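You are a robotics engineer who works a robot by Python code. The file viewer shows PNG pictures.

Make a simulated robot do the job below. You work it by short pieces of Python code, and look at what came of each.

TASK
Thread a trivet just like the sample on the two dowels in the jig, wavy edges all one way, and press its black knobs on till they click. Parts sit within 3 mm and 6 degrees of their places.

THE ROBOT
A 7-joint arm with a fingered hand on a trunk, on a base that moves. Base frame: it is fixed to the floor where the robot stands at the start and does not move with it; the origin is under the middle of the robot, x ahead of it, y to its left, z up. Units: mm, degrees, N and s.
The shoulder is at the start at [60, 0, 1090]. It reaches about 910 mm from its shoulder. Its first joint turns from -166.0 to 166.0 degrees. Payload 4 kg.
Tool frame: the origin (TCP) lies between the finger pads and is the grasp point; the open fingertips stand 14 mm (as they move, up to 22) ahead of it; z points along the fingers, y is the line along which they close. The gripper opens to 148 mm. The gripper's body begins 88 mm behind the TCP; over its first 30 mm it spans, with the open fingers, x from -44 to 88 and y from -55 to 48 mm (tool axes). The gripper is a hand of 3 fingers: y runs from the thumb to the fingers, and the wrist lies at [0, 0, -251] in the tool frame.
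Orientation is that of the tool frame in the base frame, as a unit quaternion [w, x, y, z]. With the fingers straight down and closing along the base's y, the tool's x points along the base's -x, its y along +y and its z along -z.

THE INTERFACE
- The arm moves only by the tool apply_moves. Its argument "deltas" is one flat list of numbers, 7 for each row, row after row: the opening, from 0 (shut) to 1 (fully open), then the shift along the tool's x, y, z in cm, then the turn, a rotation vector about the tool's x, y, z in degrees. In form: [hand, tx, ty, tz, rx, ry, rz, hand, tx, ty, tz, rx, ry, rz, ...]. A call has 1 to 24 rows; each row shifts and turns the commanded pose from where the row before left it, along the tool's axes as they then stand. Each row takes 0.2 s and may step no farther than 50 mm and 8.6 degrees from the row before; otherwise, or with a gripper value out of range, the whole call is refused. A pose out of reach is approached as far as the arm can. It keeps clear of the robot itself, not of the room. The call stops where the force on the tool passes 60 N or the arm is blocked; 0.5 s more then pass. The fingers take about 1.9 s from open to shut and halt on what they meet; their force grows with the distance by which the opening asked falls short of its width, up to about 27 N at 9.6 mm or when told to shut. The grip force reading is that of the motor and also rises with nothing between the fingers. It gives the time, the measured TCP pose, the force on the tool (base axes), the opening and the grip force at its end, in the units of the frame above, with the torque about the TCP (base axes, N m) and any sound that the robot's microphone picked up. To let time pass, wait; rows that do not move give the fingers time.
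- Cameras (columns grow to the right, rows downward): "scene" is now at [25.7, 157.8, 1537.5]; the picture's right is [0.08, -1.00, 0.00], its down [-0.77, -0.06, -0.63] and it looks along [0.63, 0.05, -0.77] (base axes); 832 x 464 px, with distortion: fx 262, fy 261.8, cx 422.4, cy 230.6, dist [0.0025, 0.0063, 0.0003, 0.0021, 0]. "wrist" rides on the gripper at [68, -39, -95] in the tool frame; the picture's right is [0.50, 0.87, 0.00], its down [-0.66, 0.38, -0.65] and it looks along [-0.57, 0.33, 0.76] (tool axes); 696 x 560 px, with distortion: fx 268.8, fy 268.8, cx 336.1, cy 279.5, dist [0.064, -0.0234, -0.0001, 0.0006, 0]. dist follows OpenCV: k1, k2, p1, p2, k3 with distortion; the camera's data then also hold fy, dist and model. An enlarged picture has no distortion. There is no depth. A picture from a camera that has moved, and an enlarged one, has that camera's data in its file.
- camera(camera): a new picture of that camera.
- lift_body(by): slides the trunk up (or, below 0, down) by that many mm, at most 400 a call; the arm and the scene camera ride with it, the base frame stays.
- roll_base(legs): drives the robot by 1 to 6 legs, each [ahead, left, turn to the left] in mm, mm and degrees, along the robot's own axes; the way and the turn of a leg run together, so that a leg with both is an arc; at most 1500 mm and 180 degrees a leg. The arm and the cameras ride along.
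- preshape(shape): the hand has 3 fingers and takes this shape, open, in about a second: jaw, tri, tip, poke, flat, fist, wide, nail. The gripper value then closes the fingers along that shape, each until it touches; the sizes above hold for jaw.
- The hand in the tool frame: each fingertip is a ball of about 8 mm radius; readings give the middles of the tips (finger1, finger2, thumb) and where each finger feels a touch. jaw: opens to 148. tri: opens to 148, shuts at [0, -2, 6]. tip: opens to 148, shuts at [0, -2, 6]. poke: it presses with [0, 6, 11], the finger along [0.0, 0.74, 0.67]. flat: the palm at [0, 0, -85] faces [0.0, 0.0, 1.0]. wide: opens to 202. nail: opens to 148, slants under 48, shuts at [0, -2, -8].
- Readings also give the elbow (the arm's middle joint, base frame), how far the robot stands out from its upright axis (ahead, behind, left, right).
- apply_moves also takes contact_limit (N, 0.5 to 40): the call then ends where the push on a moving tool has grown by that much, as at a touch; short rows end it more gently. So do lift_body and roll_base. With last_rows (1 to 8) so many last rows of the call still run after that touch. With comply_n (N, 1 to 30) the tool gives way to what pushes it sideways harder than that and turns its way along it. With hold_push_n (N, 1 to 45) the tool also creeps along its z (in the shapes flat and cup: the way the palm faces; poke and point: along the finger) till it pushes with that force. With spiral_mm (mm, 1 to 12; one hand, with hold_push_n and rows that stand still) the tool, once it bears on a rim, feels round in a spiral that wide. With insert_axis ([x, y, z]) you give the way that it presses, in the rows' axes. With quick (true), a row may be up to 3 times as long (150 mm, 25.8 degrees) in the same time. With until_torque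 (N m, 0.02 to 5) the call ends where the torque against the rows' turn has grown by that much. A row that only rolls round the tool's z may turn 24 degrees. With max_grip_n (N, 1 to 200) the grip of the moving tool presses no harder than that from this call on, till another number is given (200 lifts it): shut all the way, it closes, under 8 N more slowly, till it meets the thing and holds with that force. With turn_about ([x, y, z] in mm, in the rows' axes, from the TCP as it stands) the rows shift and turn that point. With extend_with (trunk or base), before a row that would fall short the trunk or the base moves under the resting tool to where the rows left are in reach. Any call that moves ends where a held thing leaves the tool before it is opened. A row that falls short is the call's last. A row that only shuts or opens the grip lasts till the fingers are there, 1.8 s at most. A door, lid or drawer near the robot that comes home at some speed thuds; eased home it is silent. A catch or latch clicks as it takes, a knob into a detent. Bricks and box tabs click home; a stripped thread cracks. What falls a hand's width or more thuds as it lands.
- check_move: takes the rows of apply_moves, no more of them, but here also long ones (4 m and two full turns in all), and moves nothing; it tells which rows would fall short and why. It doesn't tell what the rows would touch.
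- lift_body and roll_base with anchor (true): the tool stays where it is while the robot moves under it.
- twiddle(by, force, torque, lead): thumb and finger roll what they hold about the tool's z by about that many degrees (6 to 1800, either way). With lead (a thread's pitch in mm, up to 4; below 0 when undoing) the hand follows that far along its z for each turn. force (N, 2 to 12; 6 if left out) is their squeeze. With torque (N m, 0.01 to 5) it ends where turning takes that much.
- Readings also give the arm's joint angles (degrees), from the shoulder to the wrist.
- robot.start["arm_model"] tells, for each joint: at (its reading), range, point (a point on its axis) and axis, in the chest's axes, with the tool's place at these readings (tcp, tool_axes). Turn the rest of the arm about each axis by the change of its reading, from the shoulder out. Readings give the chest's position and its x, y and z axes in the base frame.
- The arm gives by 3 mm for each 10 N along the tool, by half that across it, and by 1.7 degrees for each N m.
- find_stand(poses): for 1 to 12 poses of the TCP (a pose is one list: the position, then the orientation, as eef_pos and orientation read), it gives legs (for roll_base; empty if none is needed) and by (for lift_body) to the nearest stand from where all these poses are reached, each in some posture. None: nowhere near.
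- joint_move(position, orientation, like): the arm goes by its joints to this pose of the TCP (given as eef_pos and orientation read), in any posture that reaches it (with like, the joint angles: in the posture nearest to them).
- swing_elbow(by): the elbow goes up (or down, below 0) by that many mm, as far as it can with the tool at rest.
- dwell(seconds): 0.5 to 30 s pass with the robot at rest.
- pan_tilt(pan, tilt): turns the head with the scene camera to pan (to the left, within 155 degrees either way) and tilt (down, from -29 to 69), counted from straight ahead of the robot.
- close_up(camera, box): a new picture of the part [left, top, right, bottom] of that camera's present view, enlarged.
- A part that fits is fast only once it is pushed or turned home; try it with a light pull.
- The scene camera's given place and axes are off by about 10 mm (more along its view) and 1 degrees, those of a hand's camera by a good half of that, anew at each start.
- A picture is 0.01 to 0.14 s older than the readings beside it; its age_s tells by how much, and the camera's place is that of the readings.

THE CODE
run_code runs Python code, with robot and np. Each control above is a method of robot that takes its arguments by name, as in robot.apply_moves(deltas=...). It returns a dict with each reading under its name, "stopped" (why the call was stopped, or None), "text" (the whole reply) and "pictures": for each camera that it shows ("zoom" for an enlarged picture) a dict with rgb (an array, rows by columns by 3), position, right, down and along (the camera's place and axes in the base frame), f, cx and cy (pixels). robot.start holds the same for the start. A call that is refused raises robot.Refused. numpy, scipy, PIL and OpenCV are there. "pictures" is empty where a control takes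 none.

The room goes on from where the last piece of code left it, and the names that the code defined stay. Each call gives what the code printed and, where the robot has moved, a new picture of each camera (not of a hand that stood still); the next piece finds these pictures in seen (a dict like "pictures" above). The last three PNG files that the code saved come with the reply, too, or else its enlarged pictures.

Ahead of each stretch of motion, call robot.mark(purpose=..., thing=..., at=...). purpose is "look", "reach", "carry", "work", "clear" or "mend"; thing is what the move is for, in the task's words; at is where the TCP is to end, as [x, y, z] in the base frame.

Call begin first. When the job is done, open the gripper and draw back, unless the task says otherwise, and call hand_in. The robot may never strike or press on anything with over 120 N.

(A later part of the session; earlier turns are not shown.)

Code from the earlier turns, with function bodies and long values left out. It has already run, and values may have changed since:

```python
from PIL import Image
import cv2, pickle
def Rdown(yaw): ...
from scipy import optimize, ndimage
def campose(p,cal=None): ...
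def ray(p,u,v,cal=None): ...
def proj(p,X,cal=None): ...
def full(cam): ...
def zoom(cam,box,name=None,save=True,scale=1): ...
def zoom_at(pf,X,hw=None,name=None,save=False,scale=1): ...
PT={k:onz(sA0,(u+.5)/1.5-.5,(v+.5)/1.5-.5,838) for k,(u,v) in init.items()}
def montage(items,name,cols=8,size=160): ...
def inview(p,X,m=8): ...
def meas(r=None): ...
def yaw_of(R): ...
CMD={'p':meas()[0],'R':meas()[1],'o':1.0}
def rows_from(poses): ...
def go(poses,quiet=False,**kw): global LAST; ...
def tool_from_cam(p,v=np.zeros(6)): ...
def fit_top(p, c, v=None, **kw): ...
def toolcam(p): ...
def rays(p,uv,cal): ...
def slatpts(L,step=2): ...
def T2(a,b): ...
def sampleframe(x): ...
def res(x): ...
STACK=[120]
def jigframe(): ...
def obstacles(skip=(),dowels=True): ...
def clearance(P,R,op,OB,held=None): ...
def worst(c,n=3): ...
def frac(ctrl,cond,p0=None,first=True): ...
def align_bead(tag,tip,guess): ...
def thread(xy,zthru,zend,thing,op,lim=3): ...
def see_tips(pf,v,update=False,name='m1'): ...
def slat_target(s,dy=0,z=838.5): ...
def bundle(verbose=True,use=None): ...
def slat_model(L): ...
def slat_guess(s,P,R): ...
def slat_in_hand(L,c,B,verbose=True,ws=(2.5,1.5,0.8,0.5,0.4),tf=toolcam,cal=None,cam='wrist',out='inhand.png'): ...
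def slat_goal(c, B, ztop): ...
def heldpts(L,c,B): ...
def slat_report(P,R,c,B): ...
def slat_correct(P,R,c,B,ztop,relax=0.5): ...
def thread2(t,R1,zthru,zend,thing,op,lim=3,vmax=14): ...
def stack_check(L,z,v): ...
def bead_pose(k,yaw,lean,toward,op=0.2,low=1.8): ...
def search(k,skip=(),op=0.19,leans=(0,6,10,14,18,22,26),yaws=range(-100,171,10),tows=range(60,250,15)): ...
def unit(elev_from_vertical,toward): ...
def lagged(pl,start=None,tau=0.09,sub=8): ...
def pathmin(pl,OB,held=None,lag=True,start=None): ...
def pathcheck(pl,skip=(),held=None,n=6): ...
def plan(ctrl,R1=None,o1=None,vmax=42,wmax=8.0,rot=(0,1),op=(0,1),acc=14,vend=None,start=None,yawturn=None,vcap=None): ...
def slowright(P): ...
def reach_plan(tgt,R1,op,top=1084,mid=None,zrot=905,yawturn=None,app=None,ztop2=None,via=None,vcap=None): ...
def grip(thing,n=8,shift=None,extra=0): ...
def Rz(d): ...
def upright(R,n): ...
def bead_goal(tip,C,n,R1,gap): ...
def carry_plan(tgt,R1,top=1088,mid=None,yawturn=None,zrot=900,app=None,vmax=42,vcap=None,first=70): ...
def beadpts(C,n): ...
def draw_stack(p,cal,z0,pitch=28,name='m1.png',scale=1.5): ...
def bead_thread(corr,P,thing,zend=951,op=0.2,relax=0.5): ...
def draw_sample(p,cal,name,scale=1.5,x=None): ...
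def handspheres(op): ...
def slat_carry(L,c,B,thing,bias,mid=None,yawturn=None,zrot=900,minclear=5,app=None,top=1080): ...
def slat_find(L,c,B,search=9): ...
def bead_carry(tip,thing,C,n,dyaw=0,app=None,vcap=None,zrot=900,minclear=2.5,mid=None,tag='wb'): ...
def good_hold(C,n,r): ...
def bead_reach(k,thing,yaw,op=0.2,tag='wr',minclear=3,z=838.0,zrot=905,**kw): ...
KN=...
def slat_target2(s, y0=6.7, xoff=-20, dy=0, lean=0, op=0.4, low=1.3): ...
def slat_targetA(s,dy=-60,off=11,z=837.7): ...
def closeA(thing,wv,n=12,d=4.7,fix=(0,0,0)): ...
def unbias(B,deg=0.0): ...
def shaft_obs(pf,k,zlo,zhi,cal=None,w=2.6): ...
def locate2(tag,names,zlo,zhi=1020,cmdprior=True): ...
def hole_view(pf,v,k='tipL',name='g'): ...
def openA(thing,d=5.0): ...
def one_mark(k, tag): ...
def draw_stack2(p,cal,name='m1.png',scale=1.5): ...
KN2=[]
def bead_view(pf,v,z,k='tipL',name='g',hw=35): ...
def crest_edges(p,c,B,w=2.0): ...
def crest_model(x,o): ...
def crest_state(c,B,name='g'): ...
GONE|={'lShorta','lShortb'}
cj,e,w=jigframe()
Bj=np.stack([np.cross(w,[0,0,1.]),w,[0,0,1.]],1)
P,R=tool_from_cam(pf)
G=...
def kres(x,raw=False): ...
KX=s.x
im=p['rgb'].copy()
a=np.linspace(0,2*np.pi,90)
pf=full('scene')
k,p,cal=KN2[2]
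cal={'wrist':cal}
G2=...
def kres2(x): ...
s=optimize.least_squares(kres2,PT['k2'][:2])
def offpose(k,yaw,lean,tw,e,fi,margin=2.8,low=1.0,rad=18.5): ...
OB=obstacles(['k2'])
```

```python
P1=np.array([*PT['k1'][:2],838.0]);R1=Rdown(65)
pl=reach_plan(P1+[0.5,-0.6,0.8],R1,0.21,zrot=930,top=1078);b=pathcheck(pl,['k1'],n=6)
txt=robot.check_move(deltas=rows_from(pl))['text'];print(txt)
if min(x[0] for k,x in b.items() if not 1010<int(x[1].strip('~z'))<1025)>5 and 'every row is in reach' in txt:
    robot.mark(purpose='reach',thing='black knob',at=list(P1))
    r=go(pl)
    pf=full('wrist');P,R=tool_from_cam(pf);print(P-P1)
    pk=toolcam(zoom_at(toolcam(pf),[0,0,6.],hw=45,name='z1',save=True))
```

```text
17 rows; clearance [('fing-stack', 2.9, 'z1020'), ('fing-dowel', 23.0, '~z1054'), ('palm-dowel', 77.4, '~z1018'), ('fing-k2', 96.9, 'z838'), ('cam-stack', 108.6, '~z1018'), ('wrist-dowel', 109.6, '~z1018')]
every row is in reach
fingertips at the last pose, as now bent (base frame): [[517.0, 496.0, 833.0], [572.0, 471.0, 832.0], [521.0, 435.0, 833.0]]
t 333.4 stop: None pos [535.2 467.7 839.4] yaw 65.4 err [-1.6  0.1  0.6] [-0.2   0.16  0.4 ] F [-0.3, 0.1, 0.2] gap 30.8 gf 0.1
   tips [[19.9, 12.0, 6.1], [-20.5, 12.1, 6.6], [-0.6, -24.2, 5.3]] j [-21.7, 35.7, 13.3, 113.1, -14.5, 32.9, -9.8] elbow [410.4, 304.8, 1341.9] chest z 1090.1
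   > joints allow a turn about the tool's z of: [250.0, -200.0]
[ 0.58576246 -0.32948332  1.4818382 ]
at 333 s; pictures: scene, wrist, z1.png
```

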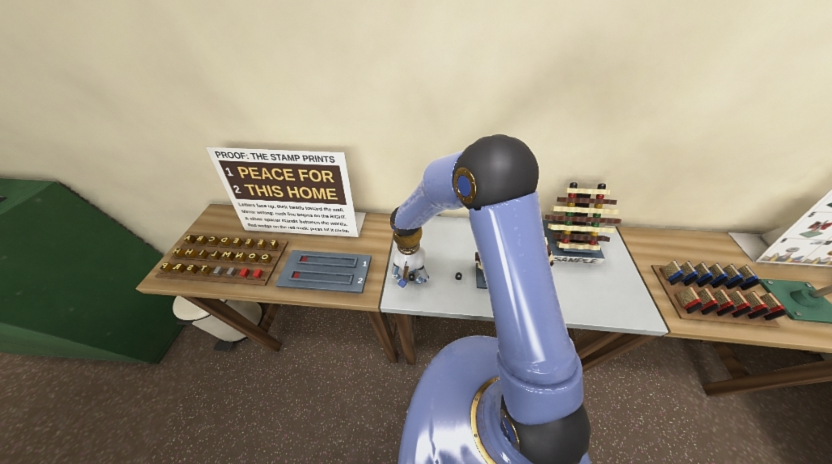

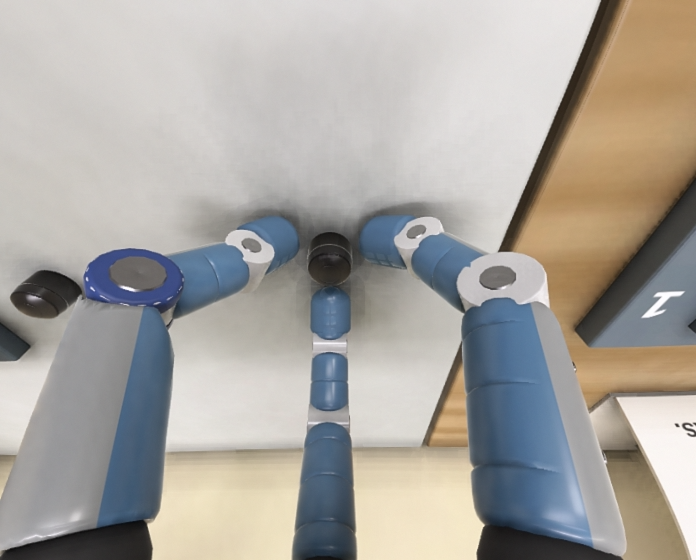

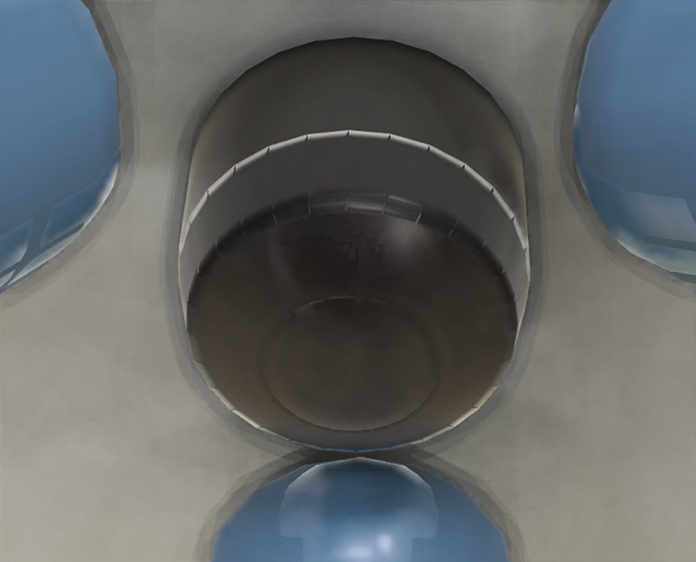

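```python
KP=[(10.5,0.0),(10.5,9.8),(9.2,15.1),(5.0,17.6)]
def knob_fit(p,C,n,cal=None,up0=None,sig=3.0,ws=(1.6,0.9,0.5,0.35),arcs=(42,50,45,110),free=False,z0=None,out='inhand.png',KPx=None):
    # C: centre of the base, n: upward axis, in the frame of p
    im=cv2.GaussianBlur(p['rgb'].astype(np.float32),(0,0),0.8);o,_=campose(p,cal);C=np.array(C,float);n=np.array(n,float);up0=n.copy() if up0 is None else up0
    kp=np.array(KPx if KPx is not None else KP,float)
    for w in ws:
        f=(o-C)-n*((o-C)@n);f/=np.linalg.norm(f);s_=np.cross(n,f);obs=[]
        for j,((r_,z),arc) in enumerate(zip(kp,arcs)):
            if not arc:continue
            a=np.radians(np.linspace(-arc,arc,int(arc/1.5))+(0 if j<2 else 180));er=np.cos(a)[:,None]*f+np.sin(a)[:,None]*s_
            ts=np.arange(-w,w+1e-6,0.03);X=C+n*z+(r_+ts)[:,None,None]*er[None]
            uv=proj(p,X.reshape(-1,3),cal).reshape(len(ts),len(a),2).astype(np.float32);s=cv2.remap(im,uv[...,0],uv[...,1],cv2.INTER_LINEAR)
            if j in(0,2):g=np.linalg.norm(ndimage.gaussian_filter1d(s,2,axis=0,order=1,mode='nearest'),axis=2)
            elif j==1:g=-ndimage.gaussian_filter1d(s.mean(2),4,axis=0,order=2,mode='nearest')
            else:g=ndimage.gaussian_filter1d(s.mean(2),3,axis=0,order=2,mode='nearest')
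            k=g.argmax(0);ok=(k>1)&(k<len(ts)-2)
            inner=s[len(ts)//2] if j else s[0];ok&=(inner[:,2]-inner[:,0])<(14 if j!=2 else 200)
            e=uv[k,np.arange(len(a))][ok]
            if len(e):obs.append((j,e,rays(p,e,cal)[1]))
        def un(x):
            m=n+x[3]*f+x[4]*s_;k2=kp.copy()
            if free:k2[1,1]+=x[5];k2[2,1]+=x[6];k2[3]+=x[7:9];k2[:2,0]+=x[9]
            return C+x[:3],m/np.linalg.norm(m),k2
        def res(x):
            C2,n2,k2=un(x);out_=[]
            for j,e,d in obs:
                c2=C2+n2*k2[j,1];X=o+d*((c2-o)@n2/(d@n2))[:,None];out_.append((np.linalg.norm(X-c2,axis=1)-k2[j,0])*(1,1.3,0.7,0.8)[j])
            out_.append(np.tile(np.degrees(n2-up0)/sig*0.02,8))
            if z0 is not None:out_.append(np.full(8,((C2@up0)-z0[0])/z0[1]*0.02))
            return np.concatenate(out_)
        s=optimize.least_squares(res,np.zeros(10 if free else 5),loss='cauchy',f_scale=max(0.06,w/6));C,n,kp=un(s.x)
    vi=p['rgb'].copy();a=np.linspace(0,2*np.pi,72);f=(o-C)-n*((o-C)@n);f/=np.linalg.norm(f);s_=np.cross(n,f)
    for r_,z in kp:
        for u,v_ in proj(p,C+n*z+r_*(np.cos(a)[:,None]*f+np.sin(a)[:,None]*s_),cal):cv2.circle(vi,(int(u*16),int(v_*16)),10,(255,0,255),-1,cv2.LINE_AA,4)
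    for j,e,d in obs:
        for u,v_ in e:cv2.circle(vi,(int(u*16),int(v_*16)),16,(0,255,255),-1,cv2.LINE_AA,4)
    Image.fromarray(vi).save(out)
    print('knob base',C.round(2),'tilt',np.degrees(n-up0).round(1),'med %.3f'%np.median(np.abs(s.fun)),'n',[len(e) for j,e,d in obs],kp.round(2).tolist() if free else '')
    return C,n,kp
up=R.T@[0,0,1.];g=R.T@(np.array([*PT['k1'][:2],822.5])-P);print(g, 'read z',meas()[0][2])
C,n,kp=knob_fit(pk,g,up,sig=0.05,arcs=(70,80,60,110),ws=(2,1.2,0.8,0.5),out='z1.png')
C,n,kp=knob_fit(pk,C,up,sig=0.05,arcs=(70,80,60,110),ws=(0.6,0.4,0.3),free=True,z0=(g@up,0.1))
```

```text
[ 0.66431458  0.11989469 16.98172008] read z 839.4
knob base [ 0.73  0.19 15.51] tilt [-1.1  0.1  0. ] med 0.049 n [46, 53, 40, 73] 
knob base [-0.07  0.52 16.98] tilt [-0. -0.  0.] med 0.023 n [46, 53, 40, 73] [[10.42, 0.0], [10.42, 10.29], [9.2, 15.57], [5.06, 18.37]]
at 333 s; pictures: z1.png, inhand.png
```

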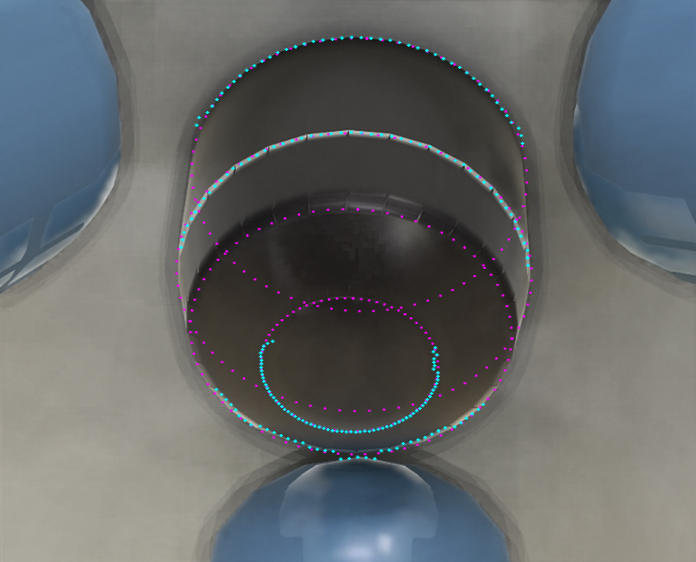

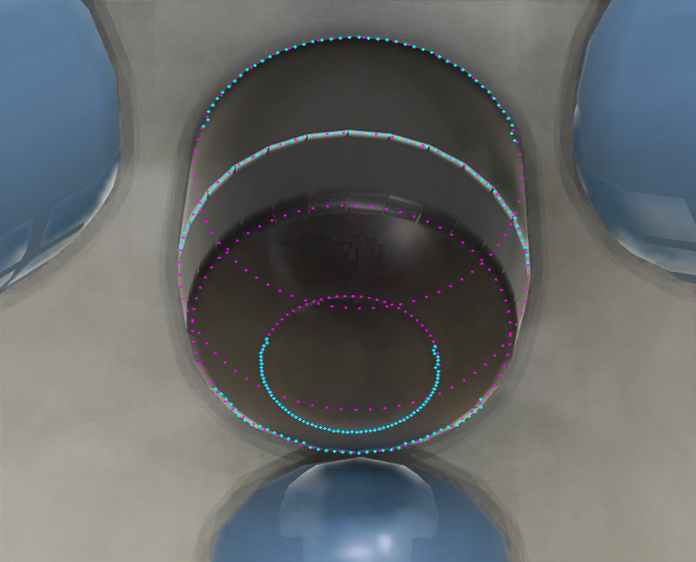

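```python
KP=[tuple(x) for x in kp]
p0=CMD['p'].copy();R1=CMD['R'];t=p0+[0,0,-2.3]
robot.mark(purpose='reach',thing='black knob',at=list(t))
r=go([(t,R1,0.21),(t,R1,0.19),(t,R1,0.0),(t,R1,0.0),(t,R1,0.0)],max_grip_n=7)
GONE.add('k1')
def knob_in_hand(g,up,**kw):
    pf=full('wrist');pk=toolcam(zoom_at(toolcam(pf),np.array(g)+np.array(up)*9,hw=45))
    return knob_fit(pk,g,up,**kw)[:2]
up=R1.T@[0,0,1.]
C,n=knob_in_hand([0.3,0.3,14.6],up,sig=2,ws=(2,1.2,0.6,0.35))
```

```text
t 335.3 stop: None pos [535.8 466.8 836.4] yaw 65.3 err [-1.  -0.8 -0.1] [-0.11  0.02  0.29] F [-1.1, -0.5, 0.0] gap 17.5 gf 7.1
   tips [[13.6, 8.0, 5.7], [-13.7, 8.0, 6.1], [0.4, -16.5, 6.2]] j [-21.8, 36.0, 13.2, 113.2, -14.6, 32.5, -9.7] elbow [409.7, 303.8, 1341.3] chest z 1090.1
   > mean force: [-0.08, -0.11, 0.09]
   > touch: [[8.6, 5.0, 5.8], [-9.9, 5.1, 5.3], [-0.1, -10.6, 4.8]]
   > joints allow a turn about the tool's z of: [250.0, -200.0]
knob base [-0.09  0.11 13.6 ] tilt [ 0.3 -0.8  0. ] med 0.012 n [27, 22, 30, 73]
at 335 s; pictures: scene, wrist, inhand.png
```

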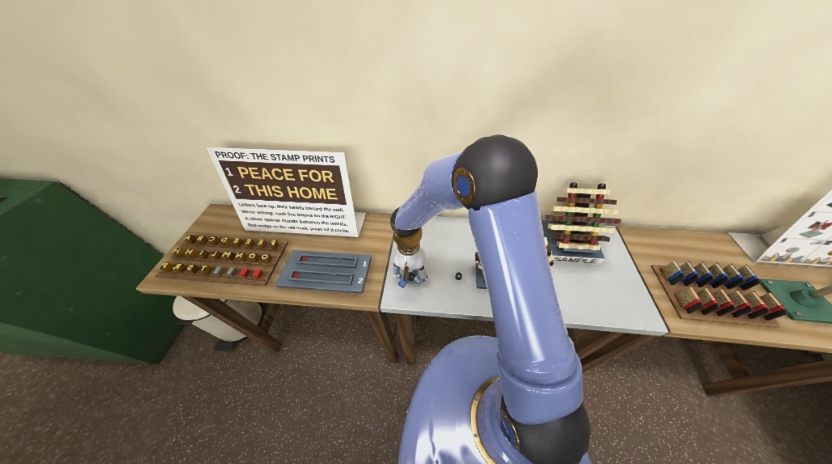

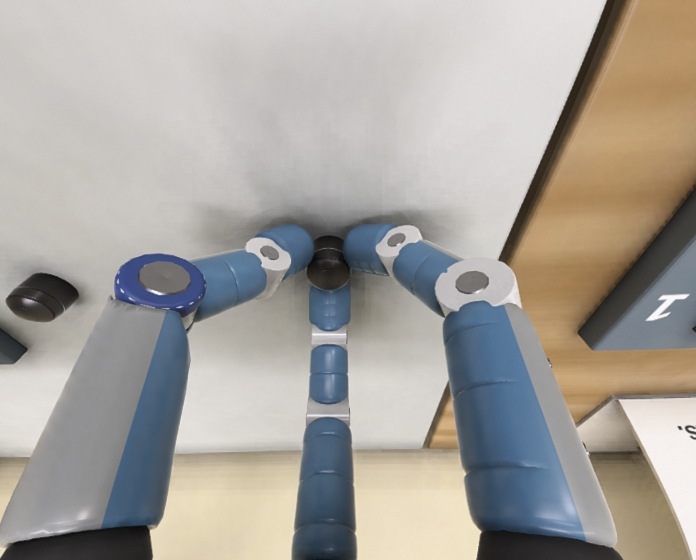

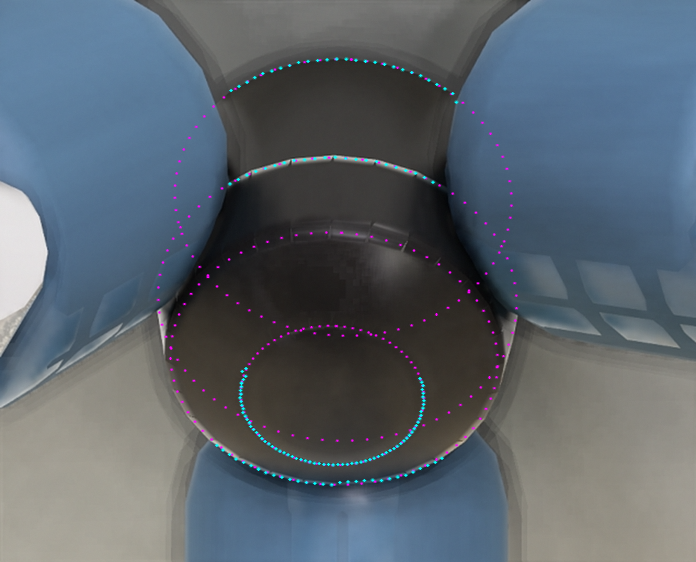

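```python
def knobpts(C,n):
    a=np.cross(n,[0,1,0.]);a/=np.linalg.norm(a);b=np.cross(n,a)
    return np.array([C+n*z+r_*(np.cos(t)*a+np.sin(t)*b) for t in np.linspace(0,6.28,12) for r_,z in((10.5,0),(4,0),(10.5,10))])
def knob_align(tip,C,n):
    pf=full('wrist');P,R=tool_from_cam(pf);up=R.T@[0,0,1.]
    C,n=knob_in_hand(C,n,up0=up,sig=3,ws=(1.5,1.0,0.6,0.35))
    out={};it=[]
    for k in('tipL','tipR'):
        if not inview(pf,PT[k],10):continue
        p=zoom_at(pf,PT[k],hw=45);f=fit_top(p,PT[k],np.zeros(6),search=2.2,rr=(2.1,2.3),res=0.05);out[k]=f['P']
        print(k,'seen-map',(f['P']-PT[k]).round(2),'r %.2f n %d'%(f['r'],f['n']));it.append((k,f['vis']))
    montage(it,'m1',2,330)
    W=P+R@C;corr=(out[tip]-W)*[1,1,0];print('corr',corr.round(2),'gap %.1f'%(W[2]-PT[tip][2]),'knob up',np.degrees((R@n)[:2]).round(1),'cmd-given',(CMD['p']-P).round(2))
    return corr,P,R,C,n
R1=upright(CMD['R'],(n+up)/np.linalg.norm(n+up));t=PT['tipR']+[0,0,21.5]-R1@C+[0.2,0,0.5]
pl=carry_plan(t,R1,top=1086,vmax=34);b=pathcheck(pl,held=knobpts(C,n))
if min(x[0] for x in b.values())>5:
    robot.mark(purpose='carry',thing='black knob',at=[t[0],t[1],1030])
    r=go(pl)
    if not r['stopped']:corr,P,R,C,n=knob_align('tipR',C,n)
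```

```text
20 rows; clearance [('held-dowel', 22.3, 'z1061'), ('fing-dowel', 23.4, 'z1061'), ('fing-stack', 48.0, '~z1077'), ('held-stack', 66.3, 'z1088'), ('fing-k2', 99.8, '~z836'), ('held-k2', 125.2, '~z840')]
t 339.7 stop: None pos [ 614.6  148.2 1061. ] yaw 65.3 err [ 0.3  0.5 -0.4] [ 0.19 -0.27  0.29] F [-0.7, -0.7, 0.4] gap 16.8 gf 6.9
   tips [[12.8, 7.4, 5.3], [-13.9, 6.8, 6.2], [0.4, -16.5, 6.2]] j [13.8, 7.9, -1.3, 107.6, 0.1, 64.4, -69.7] elbow [310.3, 172.2, 1420.4] chest z 1090.1
   > touch: [[8.8, 3.9, 4.6], [-8.7, 4.3, 4.5], [-0.1, -11.2, 4.6]]
   > joints allow a turn about the tool's z of: [240.0, -100.0]
knob base [-0.15 -0.31 12.76] tilt [ 0.7 -1.2  0. ] med 0.024 n [25, 20, 30, 73] 
tipL seen-map [1.05 1.72 0.  ] r 2.37 n 62
tipR seen-map [1.19 1.08 0.  ] r 2.30 n 66
corr [-1.19  0.51 -0.  ] gap 24.0 knob up [-1.1 -0.8] cmd-given [-2.26 -0.94 -1.18]
at 340 s; pictures: scene, wrist, inhand.png, m1.png
```

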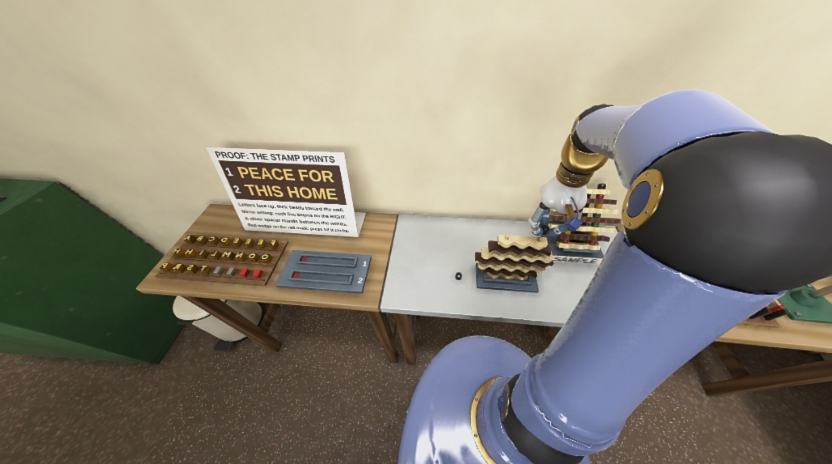

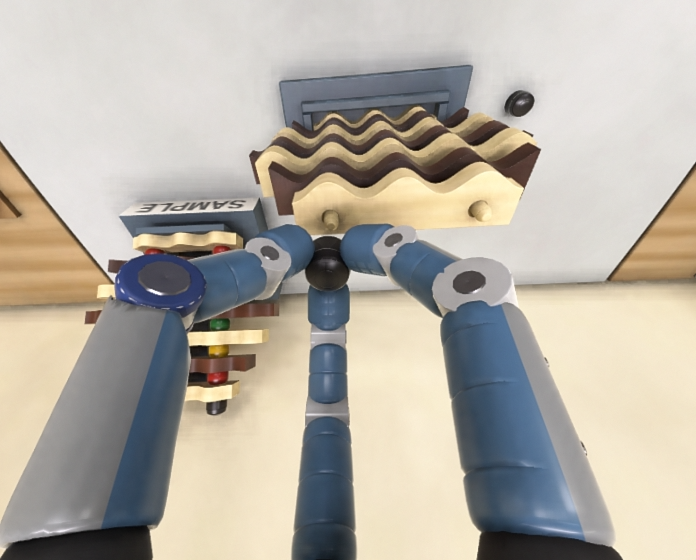

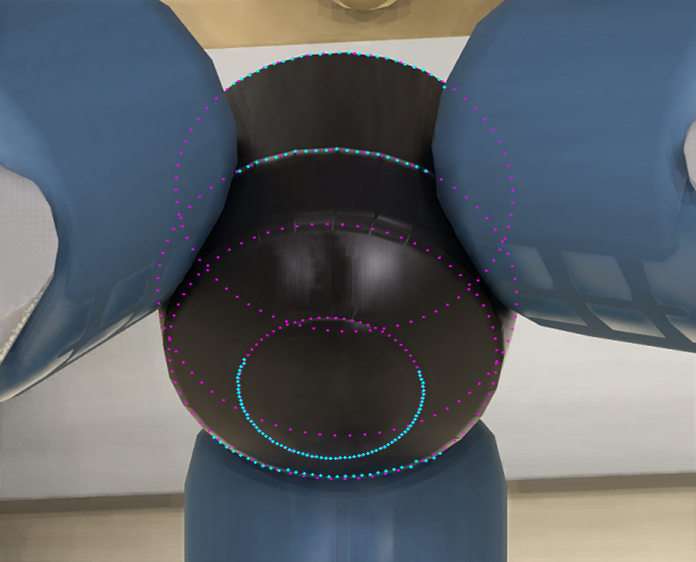

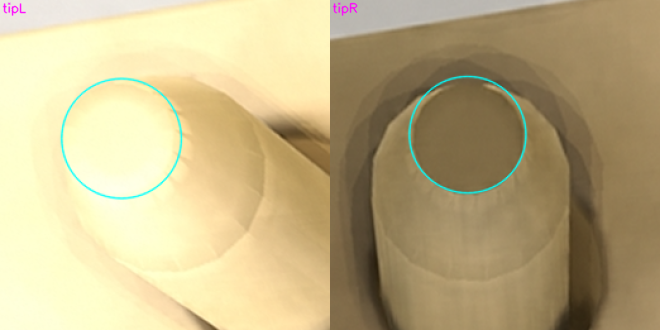

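```python
cg=R.T@(np.array([cj[0],cj[1],1016.])-P);Bg=R.T@Bj
cs_,Bs_=slat_below(120,cg,Bg,Bg[:,2],sig=0.3,ws=(2.0,1.2,0.8,0.5),out='z1.png')
Ps=np.array([cj[0],cj[1],1016.])-R@cs_;print('tcp from slat',Ps.round(2),'given',P.round(2),'read',meas()[0],'cmd',CMD['p'].round(2))
pf=full('wrist');o_,_=campose(pf)
Tseen=PT['tipR']+[1.19,1.08,0]
dz=Ps[2]-P[2];T2_=o_+(Tseen-o_)*(o_[2]+dz-1025.8)/(o_[2]-1025.8);print('tip in given frame',T2_.round(2),'corr',((T2_-(P+R@C))*[1,1,0]).round(2))
C2,n2=knob_in_hand(C,n,up0=R.T@[0,0,1.],sig=3,ws=(0.6,0.35),z0=(-13.4,0.1));print('corr if deeper',((T2_-(P+R@C2))*[1,1,0]).round(2))
```

```text
slat c [23.8  31.97 45.88] along [ 0.558   0.8299 -0.0015] up [-0.34  0.13 -0.  ] med 0.053 n [2, 2, 48, 74, 30]
tcp from slat [ 616.03  148.28 1061.99] given [ 616.59  148.61 1062.58] read [ 614.6  148.2 1061. ] cmd [ 614.33  147.67 1061.39]
tip in given frame [ 615.04  148.73 1026.37] corr [-1.53  0.5  -0.  ]
knob base [-0.18 -0.31 12.83] tilt [ 0.6 -1.1  0. ] med 0.026 n [25, 20, 30, 73] 
corr if deeper [-1.56  0.51 -0.  ]
at 340 s; pictures: z1.png, inhand.png
```

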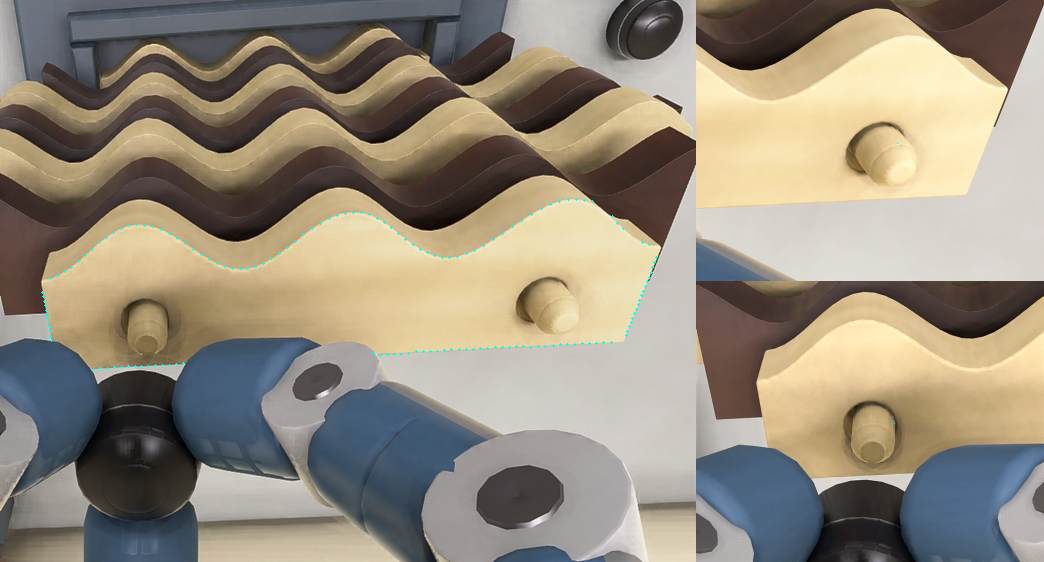

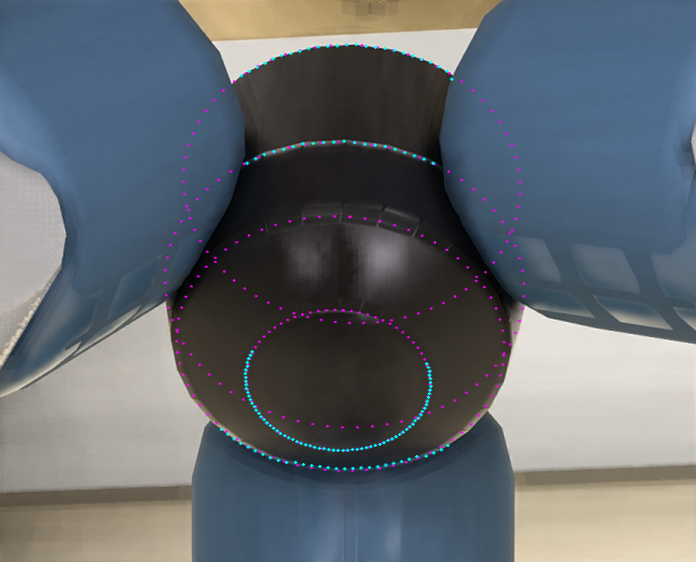

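```python
R1=upright(R,(n+R.T@[0,0,1.])/np.linalg.norm(n+R.T@[0,0,1.]))@R.T@CMD['R']
t=CMD['p']+[-1.25,0.4,0]-(R1@C-CMD['R']@C)*[1,1,0]
robot.mark(purpose='carry',thing='black knob',at=[t[0],t[1],1030])
zs=(1058,1053,1048,1044,1041,1038.5,1036.5,1034.5,1032.5,1030.5)
r=go([(np.array([t[0],t[1],z]),R1,0.0) for z in zs],contact_limit=3)
print(r['text'].split('\n')[-3:])
pf=full('wrist');P,R=tool_from_cam(pf)
C2,n2=knob_in_hand(C,n,up0=R.T@[0,0,1.],sig=3,ws=(1.5,1.0,0.6,0.35))
cs_,Bs_=slat_below(120,R.T@(np.array([cj[0],cj[1],1016.])-P),R.T@Bj,R.T@[0,0,1.],sig=0.3,ws=(2.0,1.2,0.8,0.5),out='z1.png')
Ps=np.array([cj[0],cj[1],1016.])-R@cs_;print('tcp from slat',Ps.round(2),'given',P.round(2),'knob base',(Ps+R@C2).round(2))
```

```text
t 342.2 stop: None pos [ 615.3  148.9 1030.6] yaw 65.3 err [2.1 0.7 0.1] [-0.06 -0.1   0.29] F [0.2, -0.1, -0.4] gap 16.7 gf 7.1
   tips [[11.1, 6.3, 4.0], [-11.6, 5.3, 3.7], [0.6, -12.7, 5.4]] j [13.4, 9.9, -1.2, 110.7, -0.8, 60.0, -68.8] elbow [322.5, 170.7, 1413.9] chest z 1090.1
   > touch: [[8.8, 3.9, 3.9], [-8.5, 3.3, 4.0], [-0.4, -10.9, 4.3]]
   > joints allow a turn about the tool's z of: [250.0, -110.0]
['chest position: [168.0, 167.0, 1090.1]', 'chest axes: [[0.9825, 0.186, 0.0], [-0.186, 0.9825, -0.0001], [0.0, 0.0001, 1.0]]', 'head pan, tilt: [4.5, 50.7]']
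knob base [ 3.01 -3.66  7.76] tilt [-3.2  6.9  0.3] med 0.054 n [20, 12, 29, 62] 
slat c [21.98 32.82 15.65] along [ 0.5564  0.8308 -0.0137] up [ 0.24 -1.11 -0.  ] med 0.028 n [2, 0, 13, 63, 18]
tcp from slat [ 614.23  148.38 1032.15] given [ 612.63  147.8  1030.67] knob base [ 609.86  146.18 1024.49]
at 342 s; pictures: scene, wrist, inhand.png, z1.png
```

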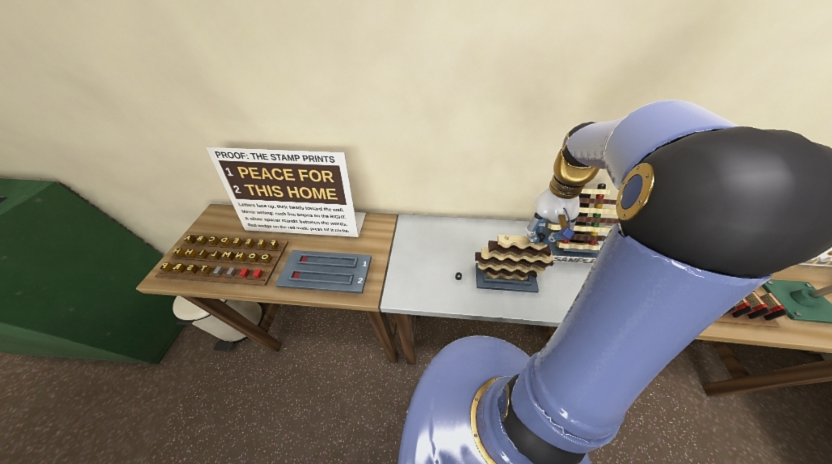

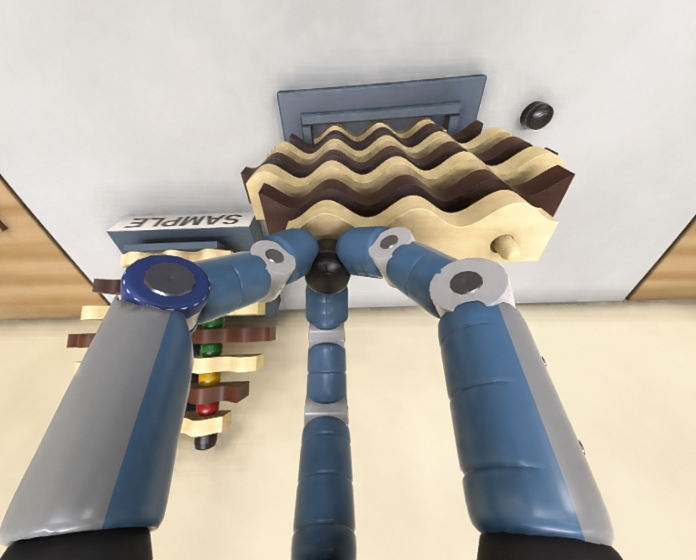

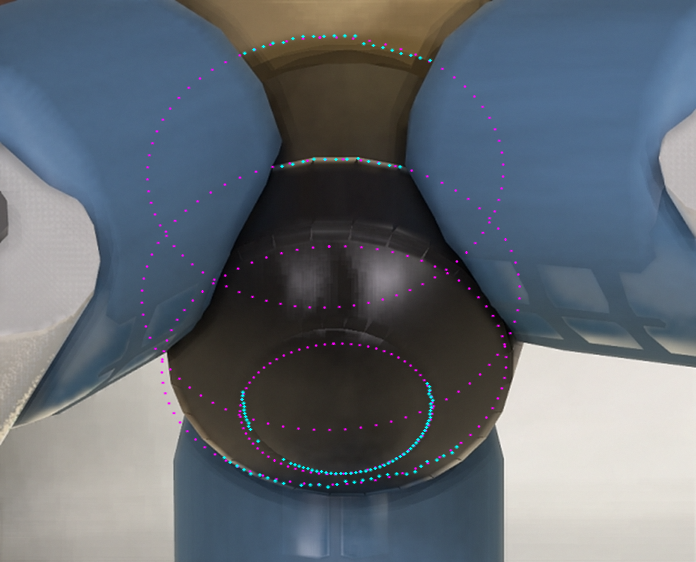

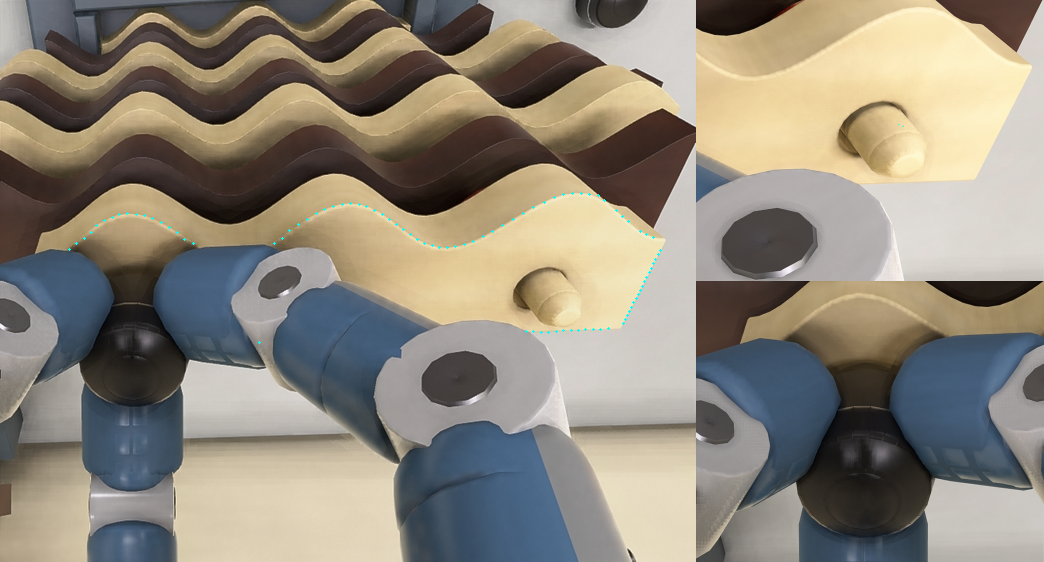

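```python
up=R.T@[0,0,1.]
C2,n2=knob_in_hand(C,up,up0=up,sig=0.5,ws=(0.7,0.5,0.35),arcs=(0,35,40,110))
print('knob base (read)',(meas()[0]+R@C2).round(2),'(given)',(P+R@C2).round(2),'(slat)',(Ps+R@C2).round(2))
pfs=full('scene');zoom_at(pfs,[614,147,1020],hw=35,name='z2',save=True)
pk=zoom_at(toolcam(pf),C+up*6,hw=40,name='z1',save=True)
```

```text
knob base [ 0.1  -0.41 12.57] tilt [-0.2 -0.  -0. ] med 0.065 n [9, 25, 45] 
knob base (read) [ 614.85  148.37 1018.04] (given) [ 612.18  147.27 1018.11] (slat) [ 613.78  147.85 1019.59]
at 342 s; pictures: inhand.png, z2.png, z1.png
```

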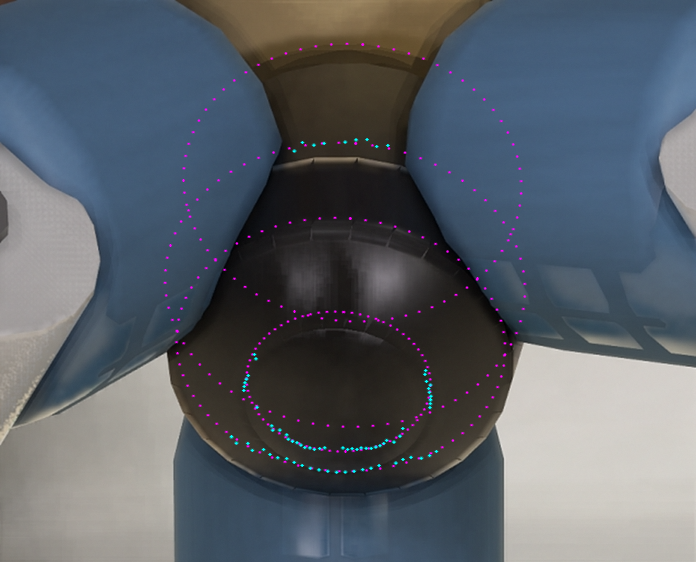

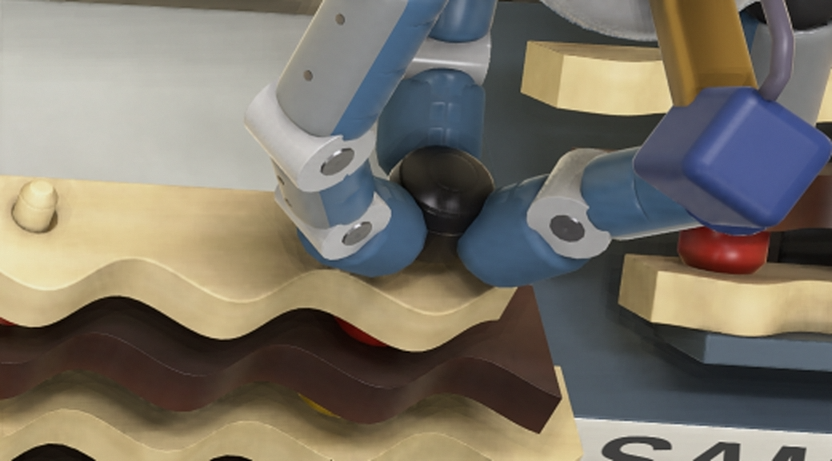

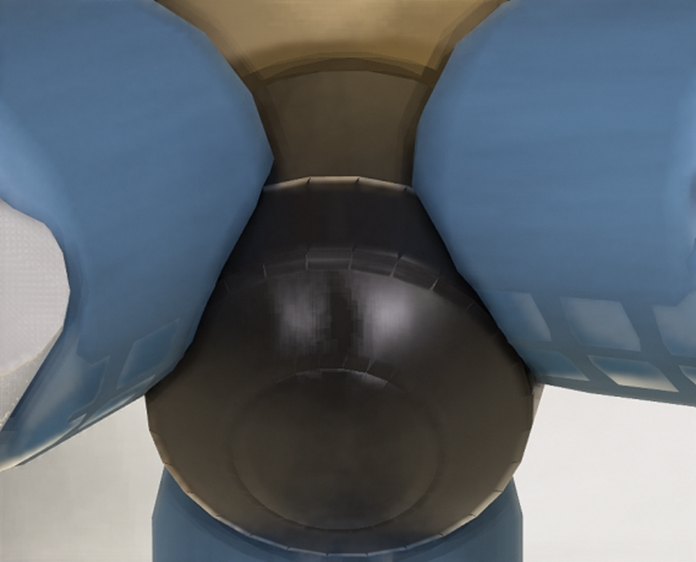

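```python
p0=CMD['p'].copy();R1=CMD['R']
robot.mark(purpose='work',thing='black knob',at=[p0[0],p0[1],1026.5])
r=go([(p0-[0,0,d],R1,0.0) for d in (1,2,3,4,4,4)],contact_limit=14)
print(r['text'])
pf=full('wrist');P,R=tool_from_cam(pf)
C2,n2=knob_in_hand([0,-0.3,10.5],up,up0=up,sig=0.5,ws=(1.5,0.9,0.5,0.35),arcs=(0,30,40,110))
print('knob base (read)',(meas()[0]+R@C2).round(2),'(given)',(P+R@C2).round(2))
```

```text
t 343.6 stop: None pos [ 614.4  149.5 1027.4] yaw 65.3 err [1.2 1.3 0.9] [-0.09 -0.21  0.29] F [-0.1, 0.5, 2.3] gap 16.4 gf 7.1
   tips [[11.1, 6.3, 4.0], [-11.2, 5.8, 4.1], [0.6, -12.7, 5.4]] j [13.4, 10.2, -1.2, 111.1, -0.8, 59.2, -68.7] elbow [320.3, 170.1, 1416.8] chest z 1090.1
   > mean force: [-0.1, 0.73, 2.0]
   > touch: [[8.8, 3.7, 4.8], [-8.6, 5.3, 4.7], [0.6, -11.8, 6.1]]
   > joints allow a turn about the tool's z of: [250.0, -110.0]
t: 343.6
eef_pos: [614.4, 149.5, 1027.4]
orientation: [-0.004, 0.214, 0.977, -0.008]
force: [-0.1, 0.5, 2.3]
mean force: [-0.1, 0.73, 2.0]
moment: [0.0, -0.01, -0.02]
finger_gap: 16.4
finger_force: 7.1
shape: jaw
fingertips: [[11.1, 6.3, 4.0], [-11.2, 5.8, 4.1], [0.6, -12.7, 5.4]]
touch: [[8.8, 3.7, 4.8], [-8.6, 5.3, 4.7], [0.6, -11.8, 6.1]]
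joint angles: [13.4, 10.2, -1.2, 111.1, -0.8, 59.2, -68.7]
elbow: [320.3, 170.1, 1416.8]
joints allow a turn about the tool's z of: [250.0, -110.0]
trunk travel left (down, up): [-525.0, 65.0]
robot x, y, heading: [167.2, 165.2, 10.5]
stands out: [494.0, 339.0, 334.0, 286.0]
chest position: [168.0, 167.0, 1090.1]
chest axes: [[0.9825, 0.1861, 0.0], [-0.1861, 0.9825, -0.0001], [0.0, 0.0001, 1.0]]
head pan, tilt: [4.5, 50.7]
knob base [ 0.45 -0.58  9.44] tilt [-1.1  0.7 -0. ] med 0.018 n [14, 26, 73] 
knob base (read) [ 613.63  149.02 1017.97] (given) [ 614.14  148.21 1018.76]
at 344 s; pictures: scene, wrist, inhand.png
```

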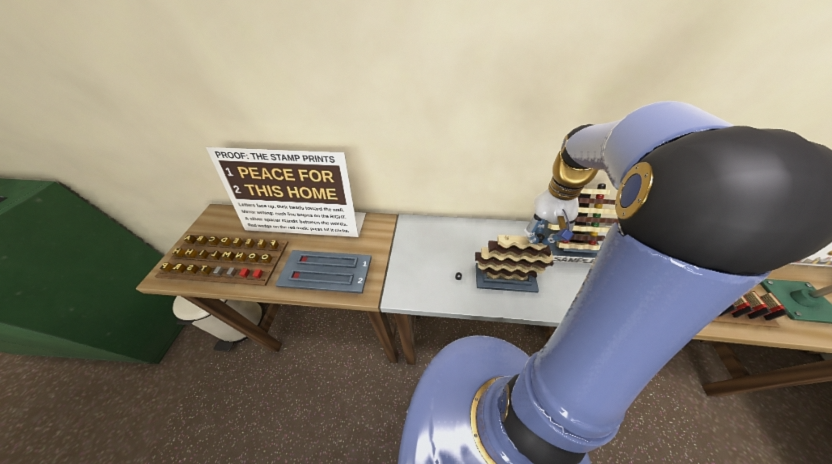

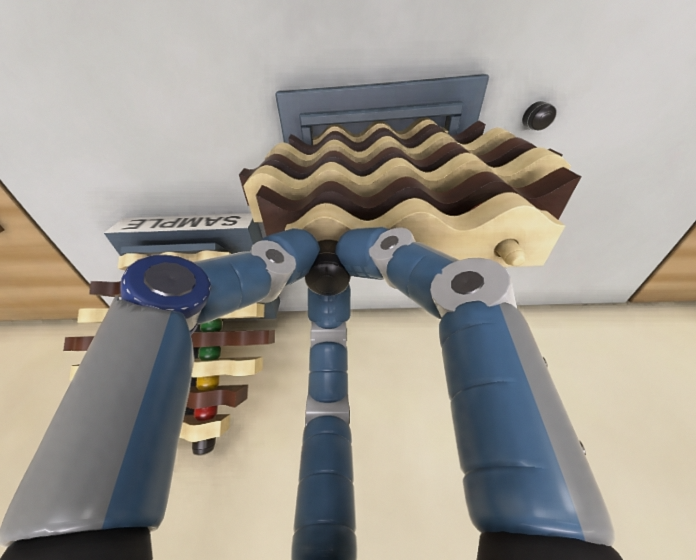

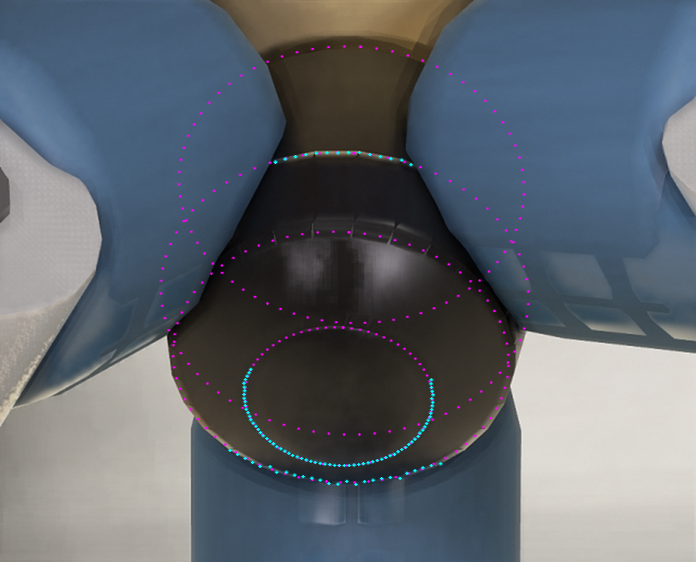

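```python
p0=CMD['p'].copy();R1=Rdown(yaw_of(CMD['R']))
xy=p0[:2]+[-0.2,-0.3]
robot.mark(purpose='reach',thing='black knob',at=[xy[0],xy[1],1051])
rows=[(p0+[0,0,1.5],CMD['R'],0.0),(p0+[0,0,1.5],CMD['R'],0.19)]
rows+=[(np.array([*xy,z]),R1,o) for z,o in((1034,0.19),(1044,0.19),(1052,0.18),(1055,0.12),(1055,0.04),(1054.5,0.0),(1054,0.0))]
r=go(rows[1:],max_grip_n=20)
pf=full('wrist');P,R=tool_from_cam(pf);up=R.T@[0,0,1.]
g=R.T@(np.array([*PT['tipR'][:2],1018.3])-P);print(g)
pk=toolcam(zoom_at(toolcam(pf),g+up*9,hw=50,name='z1',save=True))
pfs=full('scene');zoom_at(pfs,[614,147,1030],hw=35,name='z2',save=True)
```

```text
t 346.6 stop: None pos [ 613.8  147.4 1052.6] yaw 65.4 err [ 0.8 -0.5 -1.4] [0.02 0.11 0.4 ] F [-0.3, -0.2, 0.7] gap 0.0 gf 19.9
   tips [[5.6, 3.2, 6.3], [-5.4, 2.7, 5.2], [-0.7, -6.6, 5.4]] j [14.1, 7.9, -1.3, 108.9, 0.3, 63.3, -70.1] elbow [308.4, 172.5, 1417.8] chest z 1090.1
   > joints allow a turn about the tool's z of: [240.0, -100.0]
[-0.77631956  0.98631355 35.3038067 ]
at 347 s; pictures: scene, wrist, z1.png, z2.png
```

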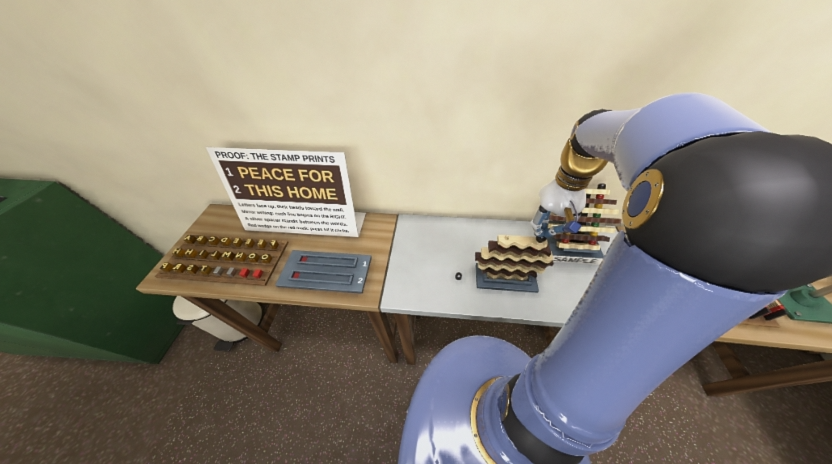

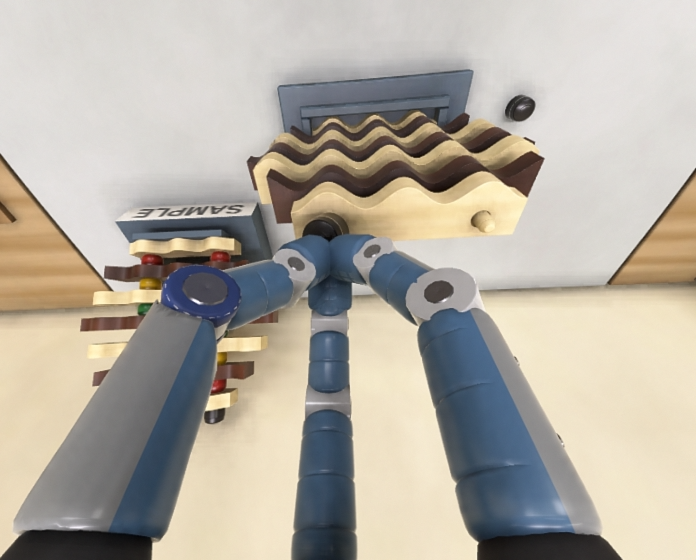

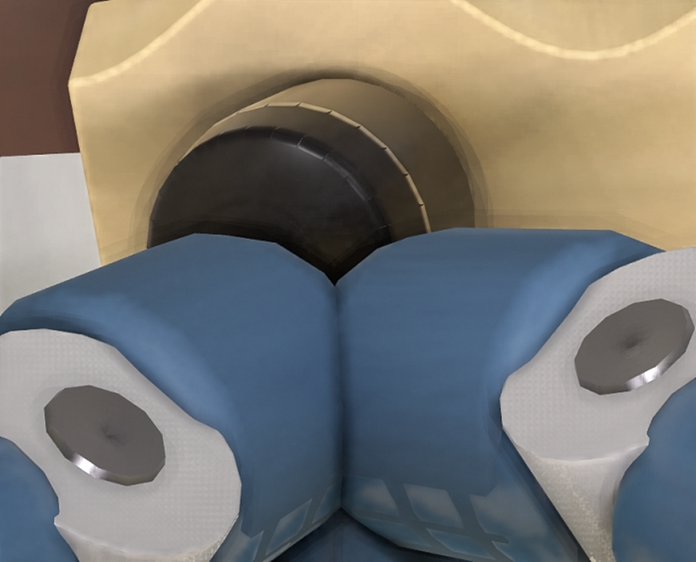

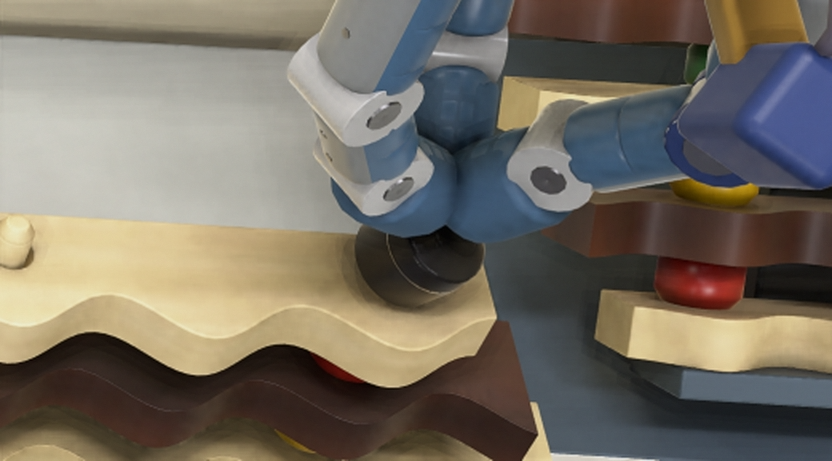

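```python
pw=zoom_at(pf,[613,145,1026],hw=35,name='z1',save=True)
ps_=zoom_at(pfs,[614,145,1028],hw=18,name='z2',save=True)
cs_,Bs_=slat_below(120,R.T@(np.array([cj[0],cj[1],1016.])-P),R.T@Bj,R.T@[0,0,1.],sig=0.3,ws=(2.0,1.2,0.8,0.5),out='g.png')
Ps=np.array([cj[0],cj[1],1016.])-R@cs_;print('tcp from slat',Ps.round(2),'given',P.round(2))
```

```text
slat c [21.6  33.16 39.21] along [0.5547 0.832  0.0042] up [ 0.26  0.12 -0.  ] med 0.030 n [2, 1, 43, 75, 33]
tcp from slat [ 613.59  147.82 1055.03] given [ 613.15  146.94 1053.6 ]
at 347 s; pictures: z1.png, z2.png, g.png
```

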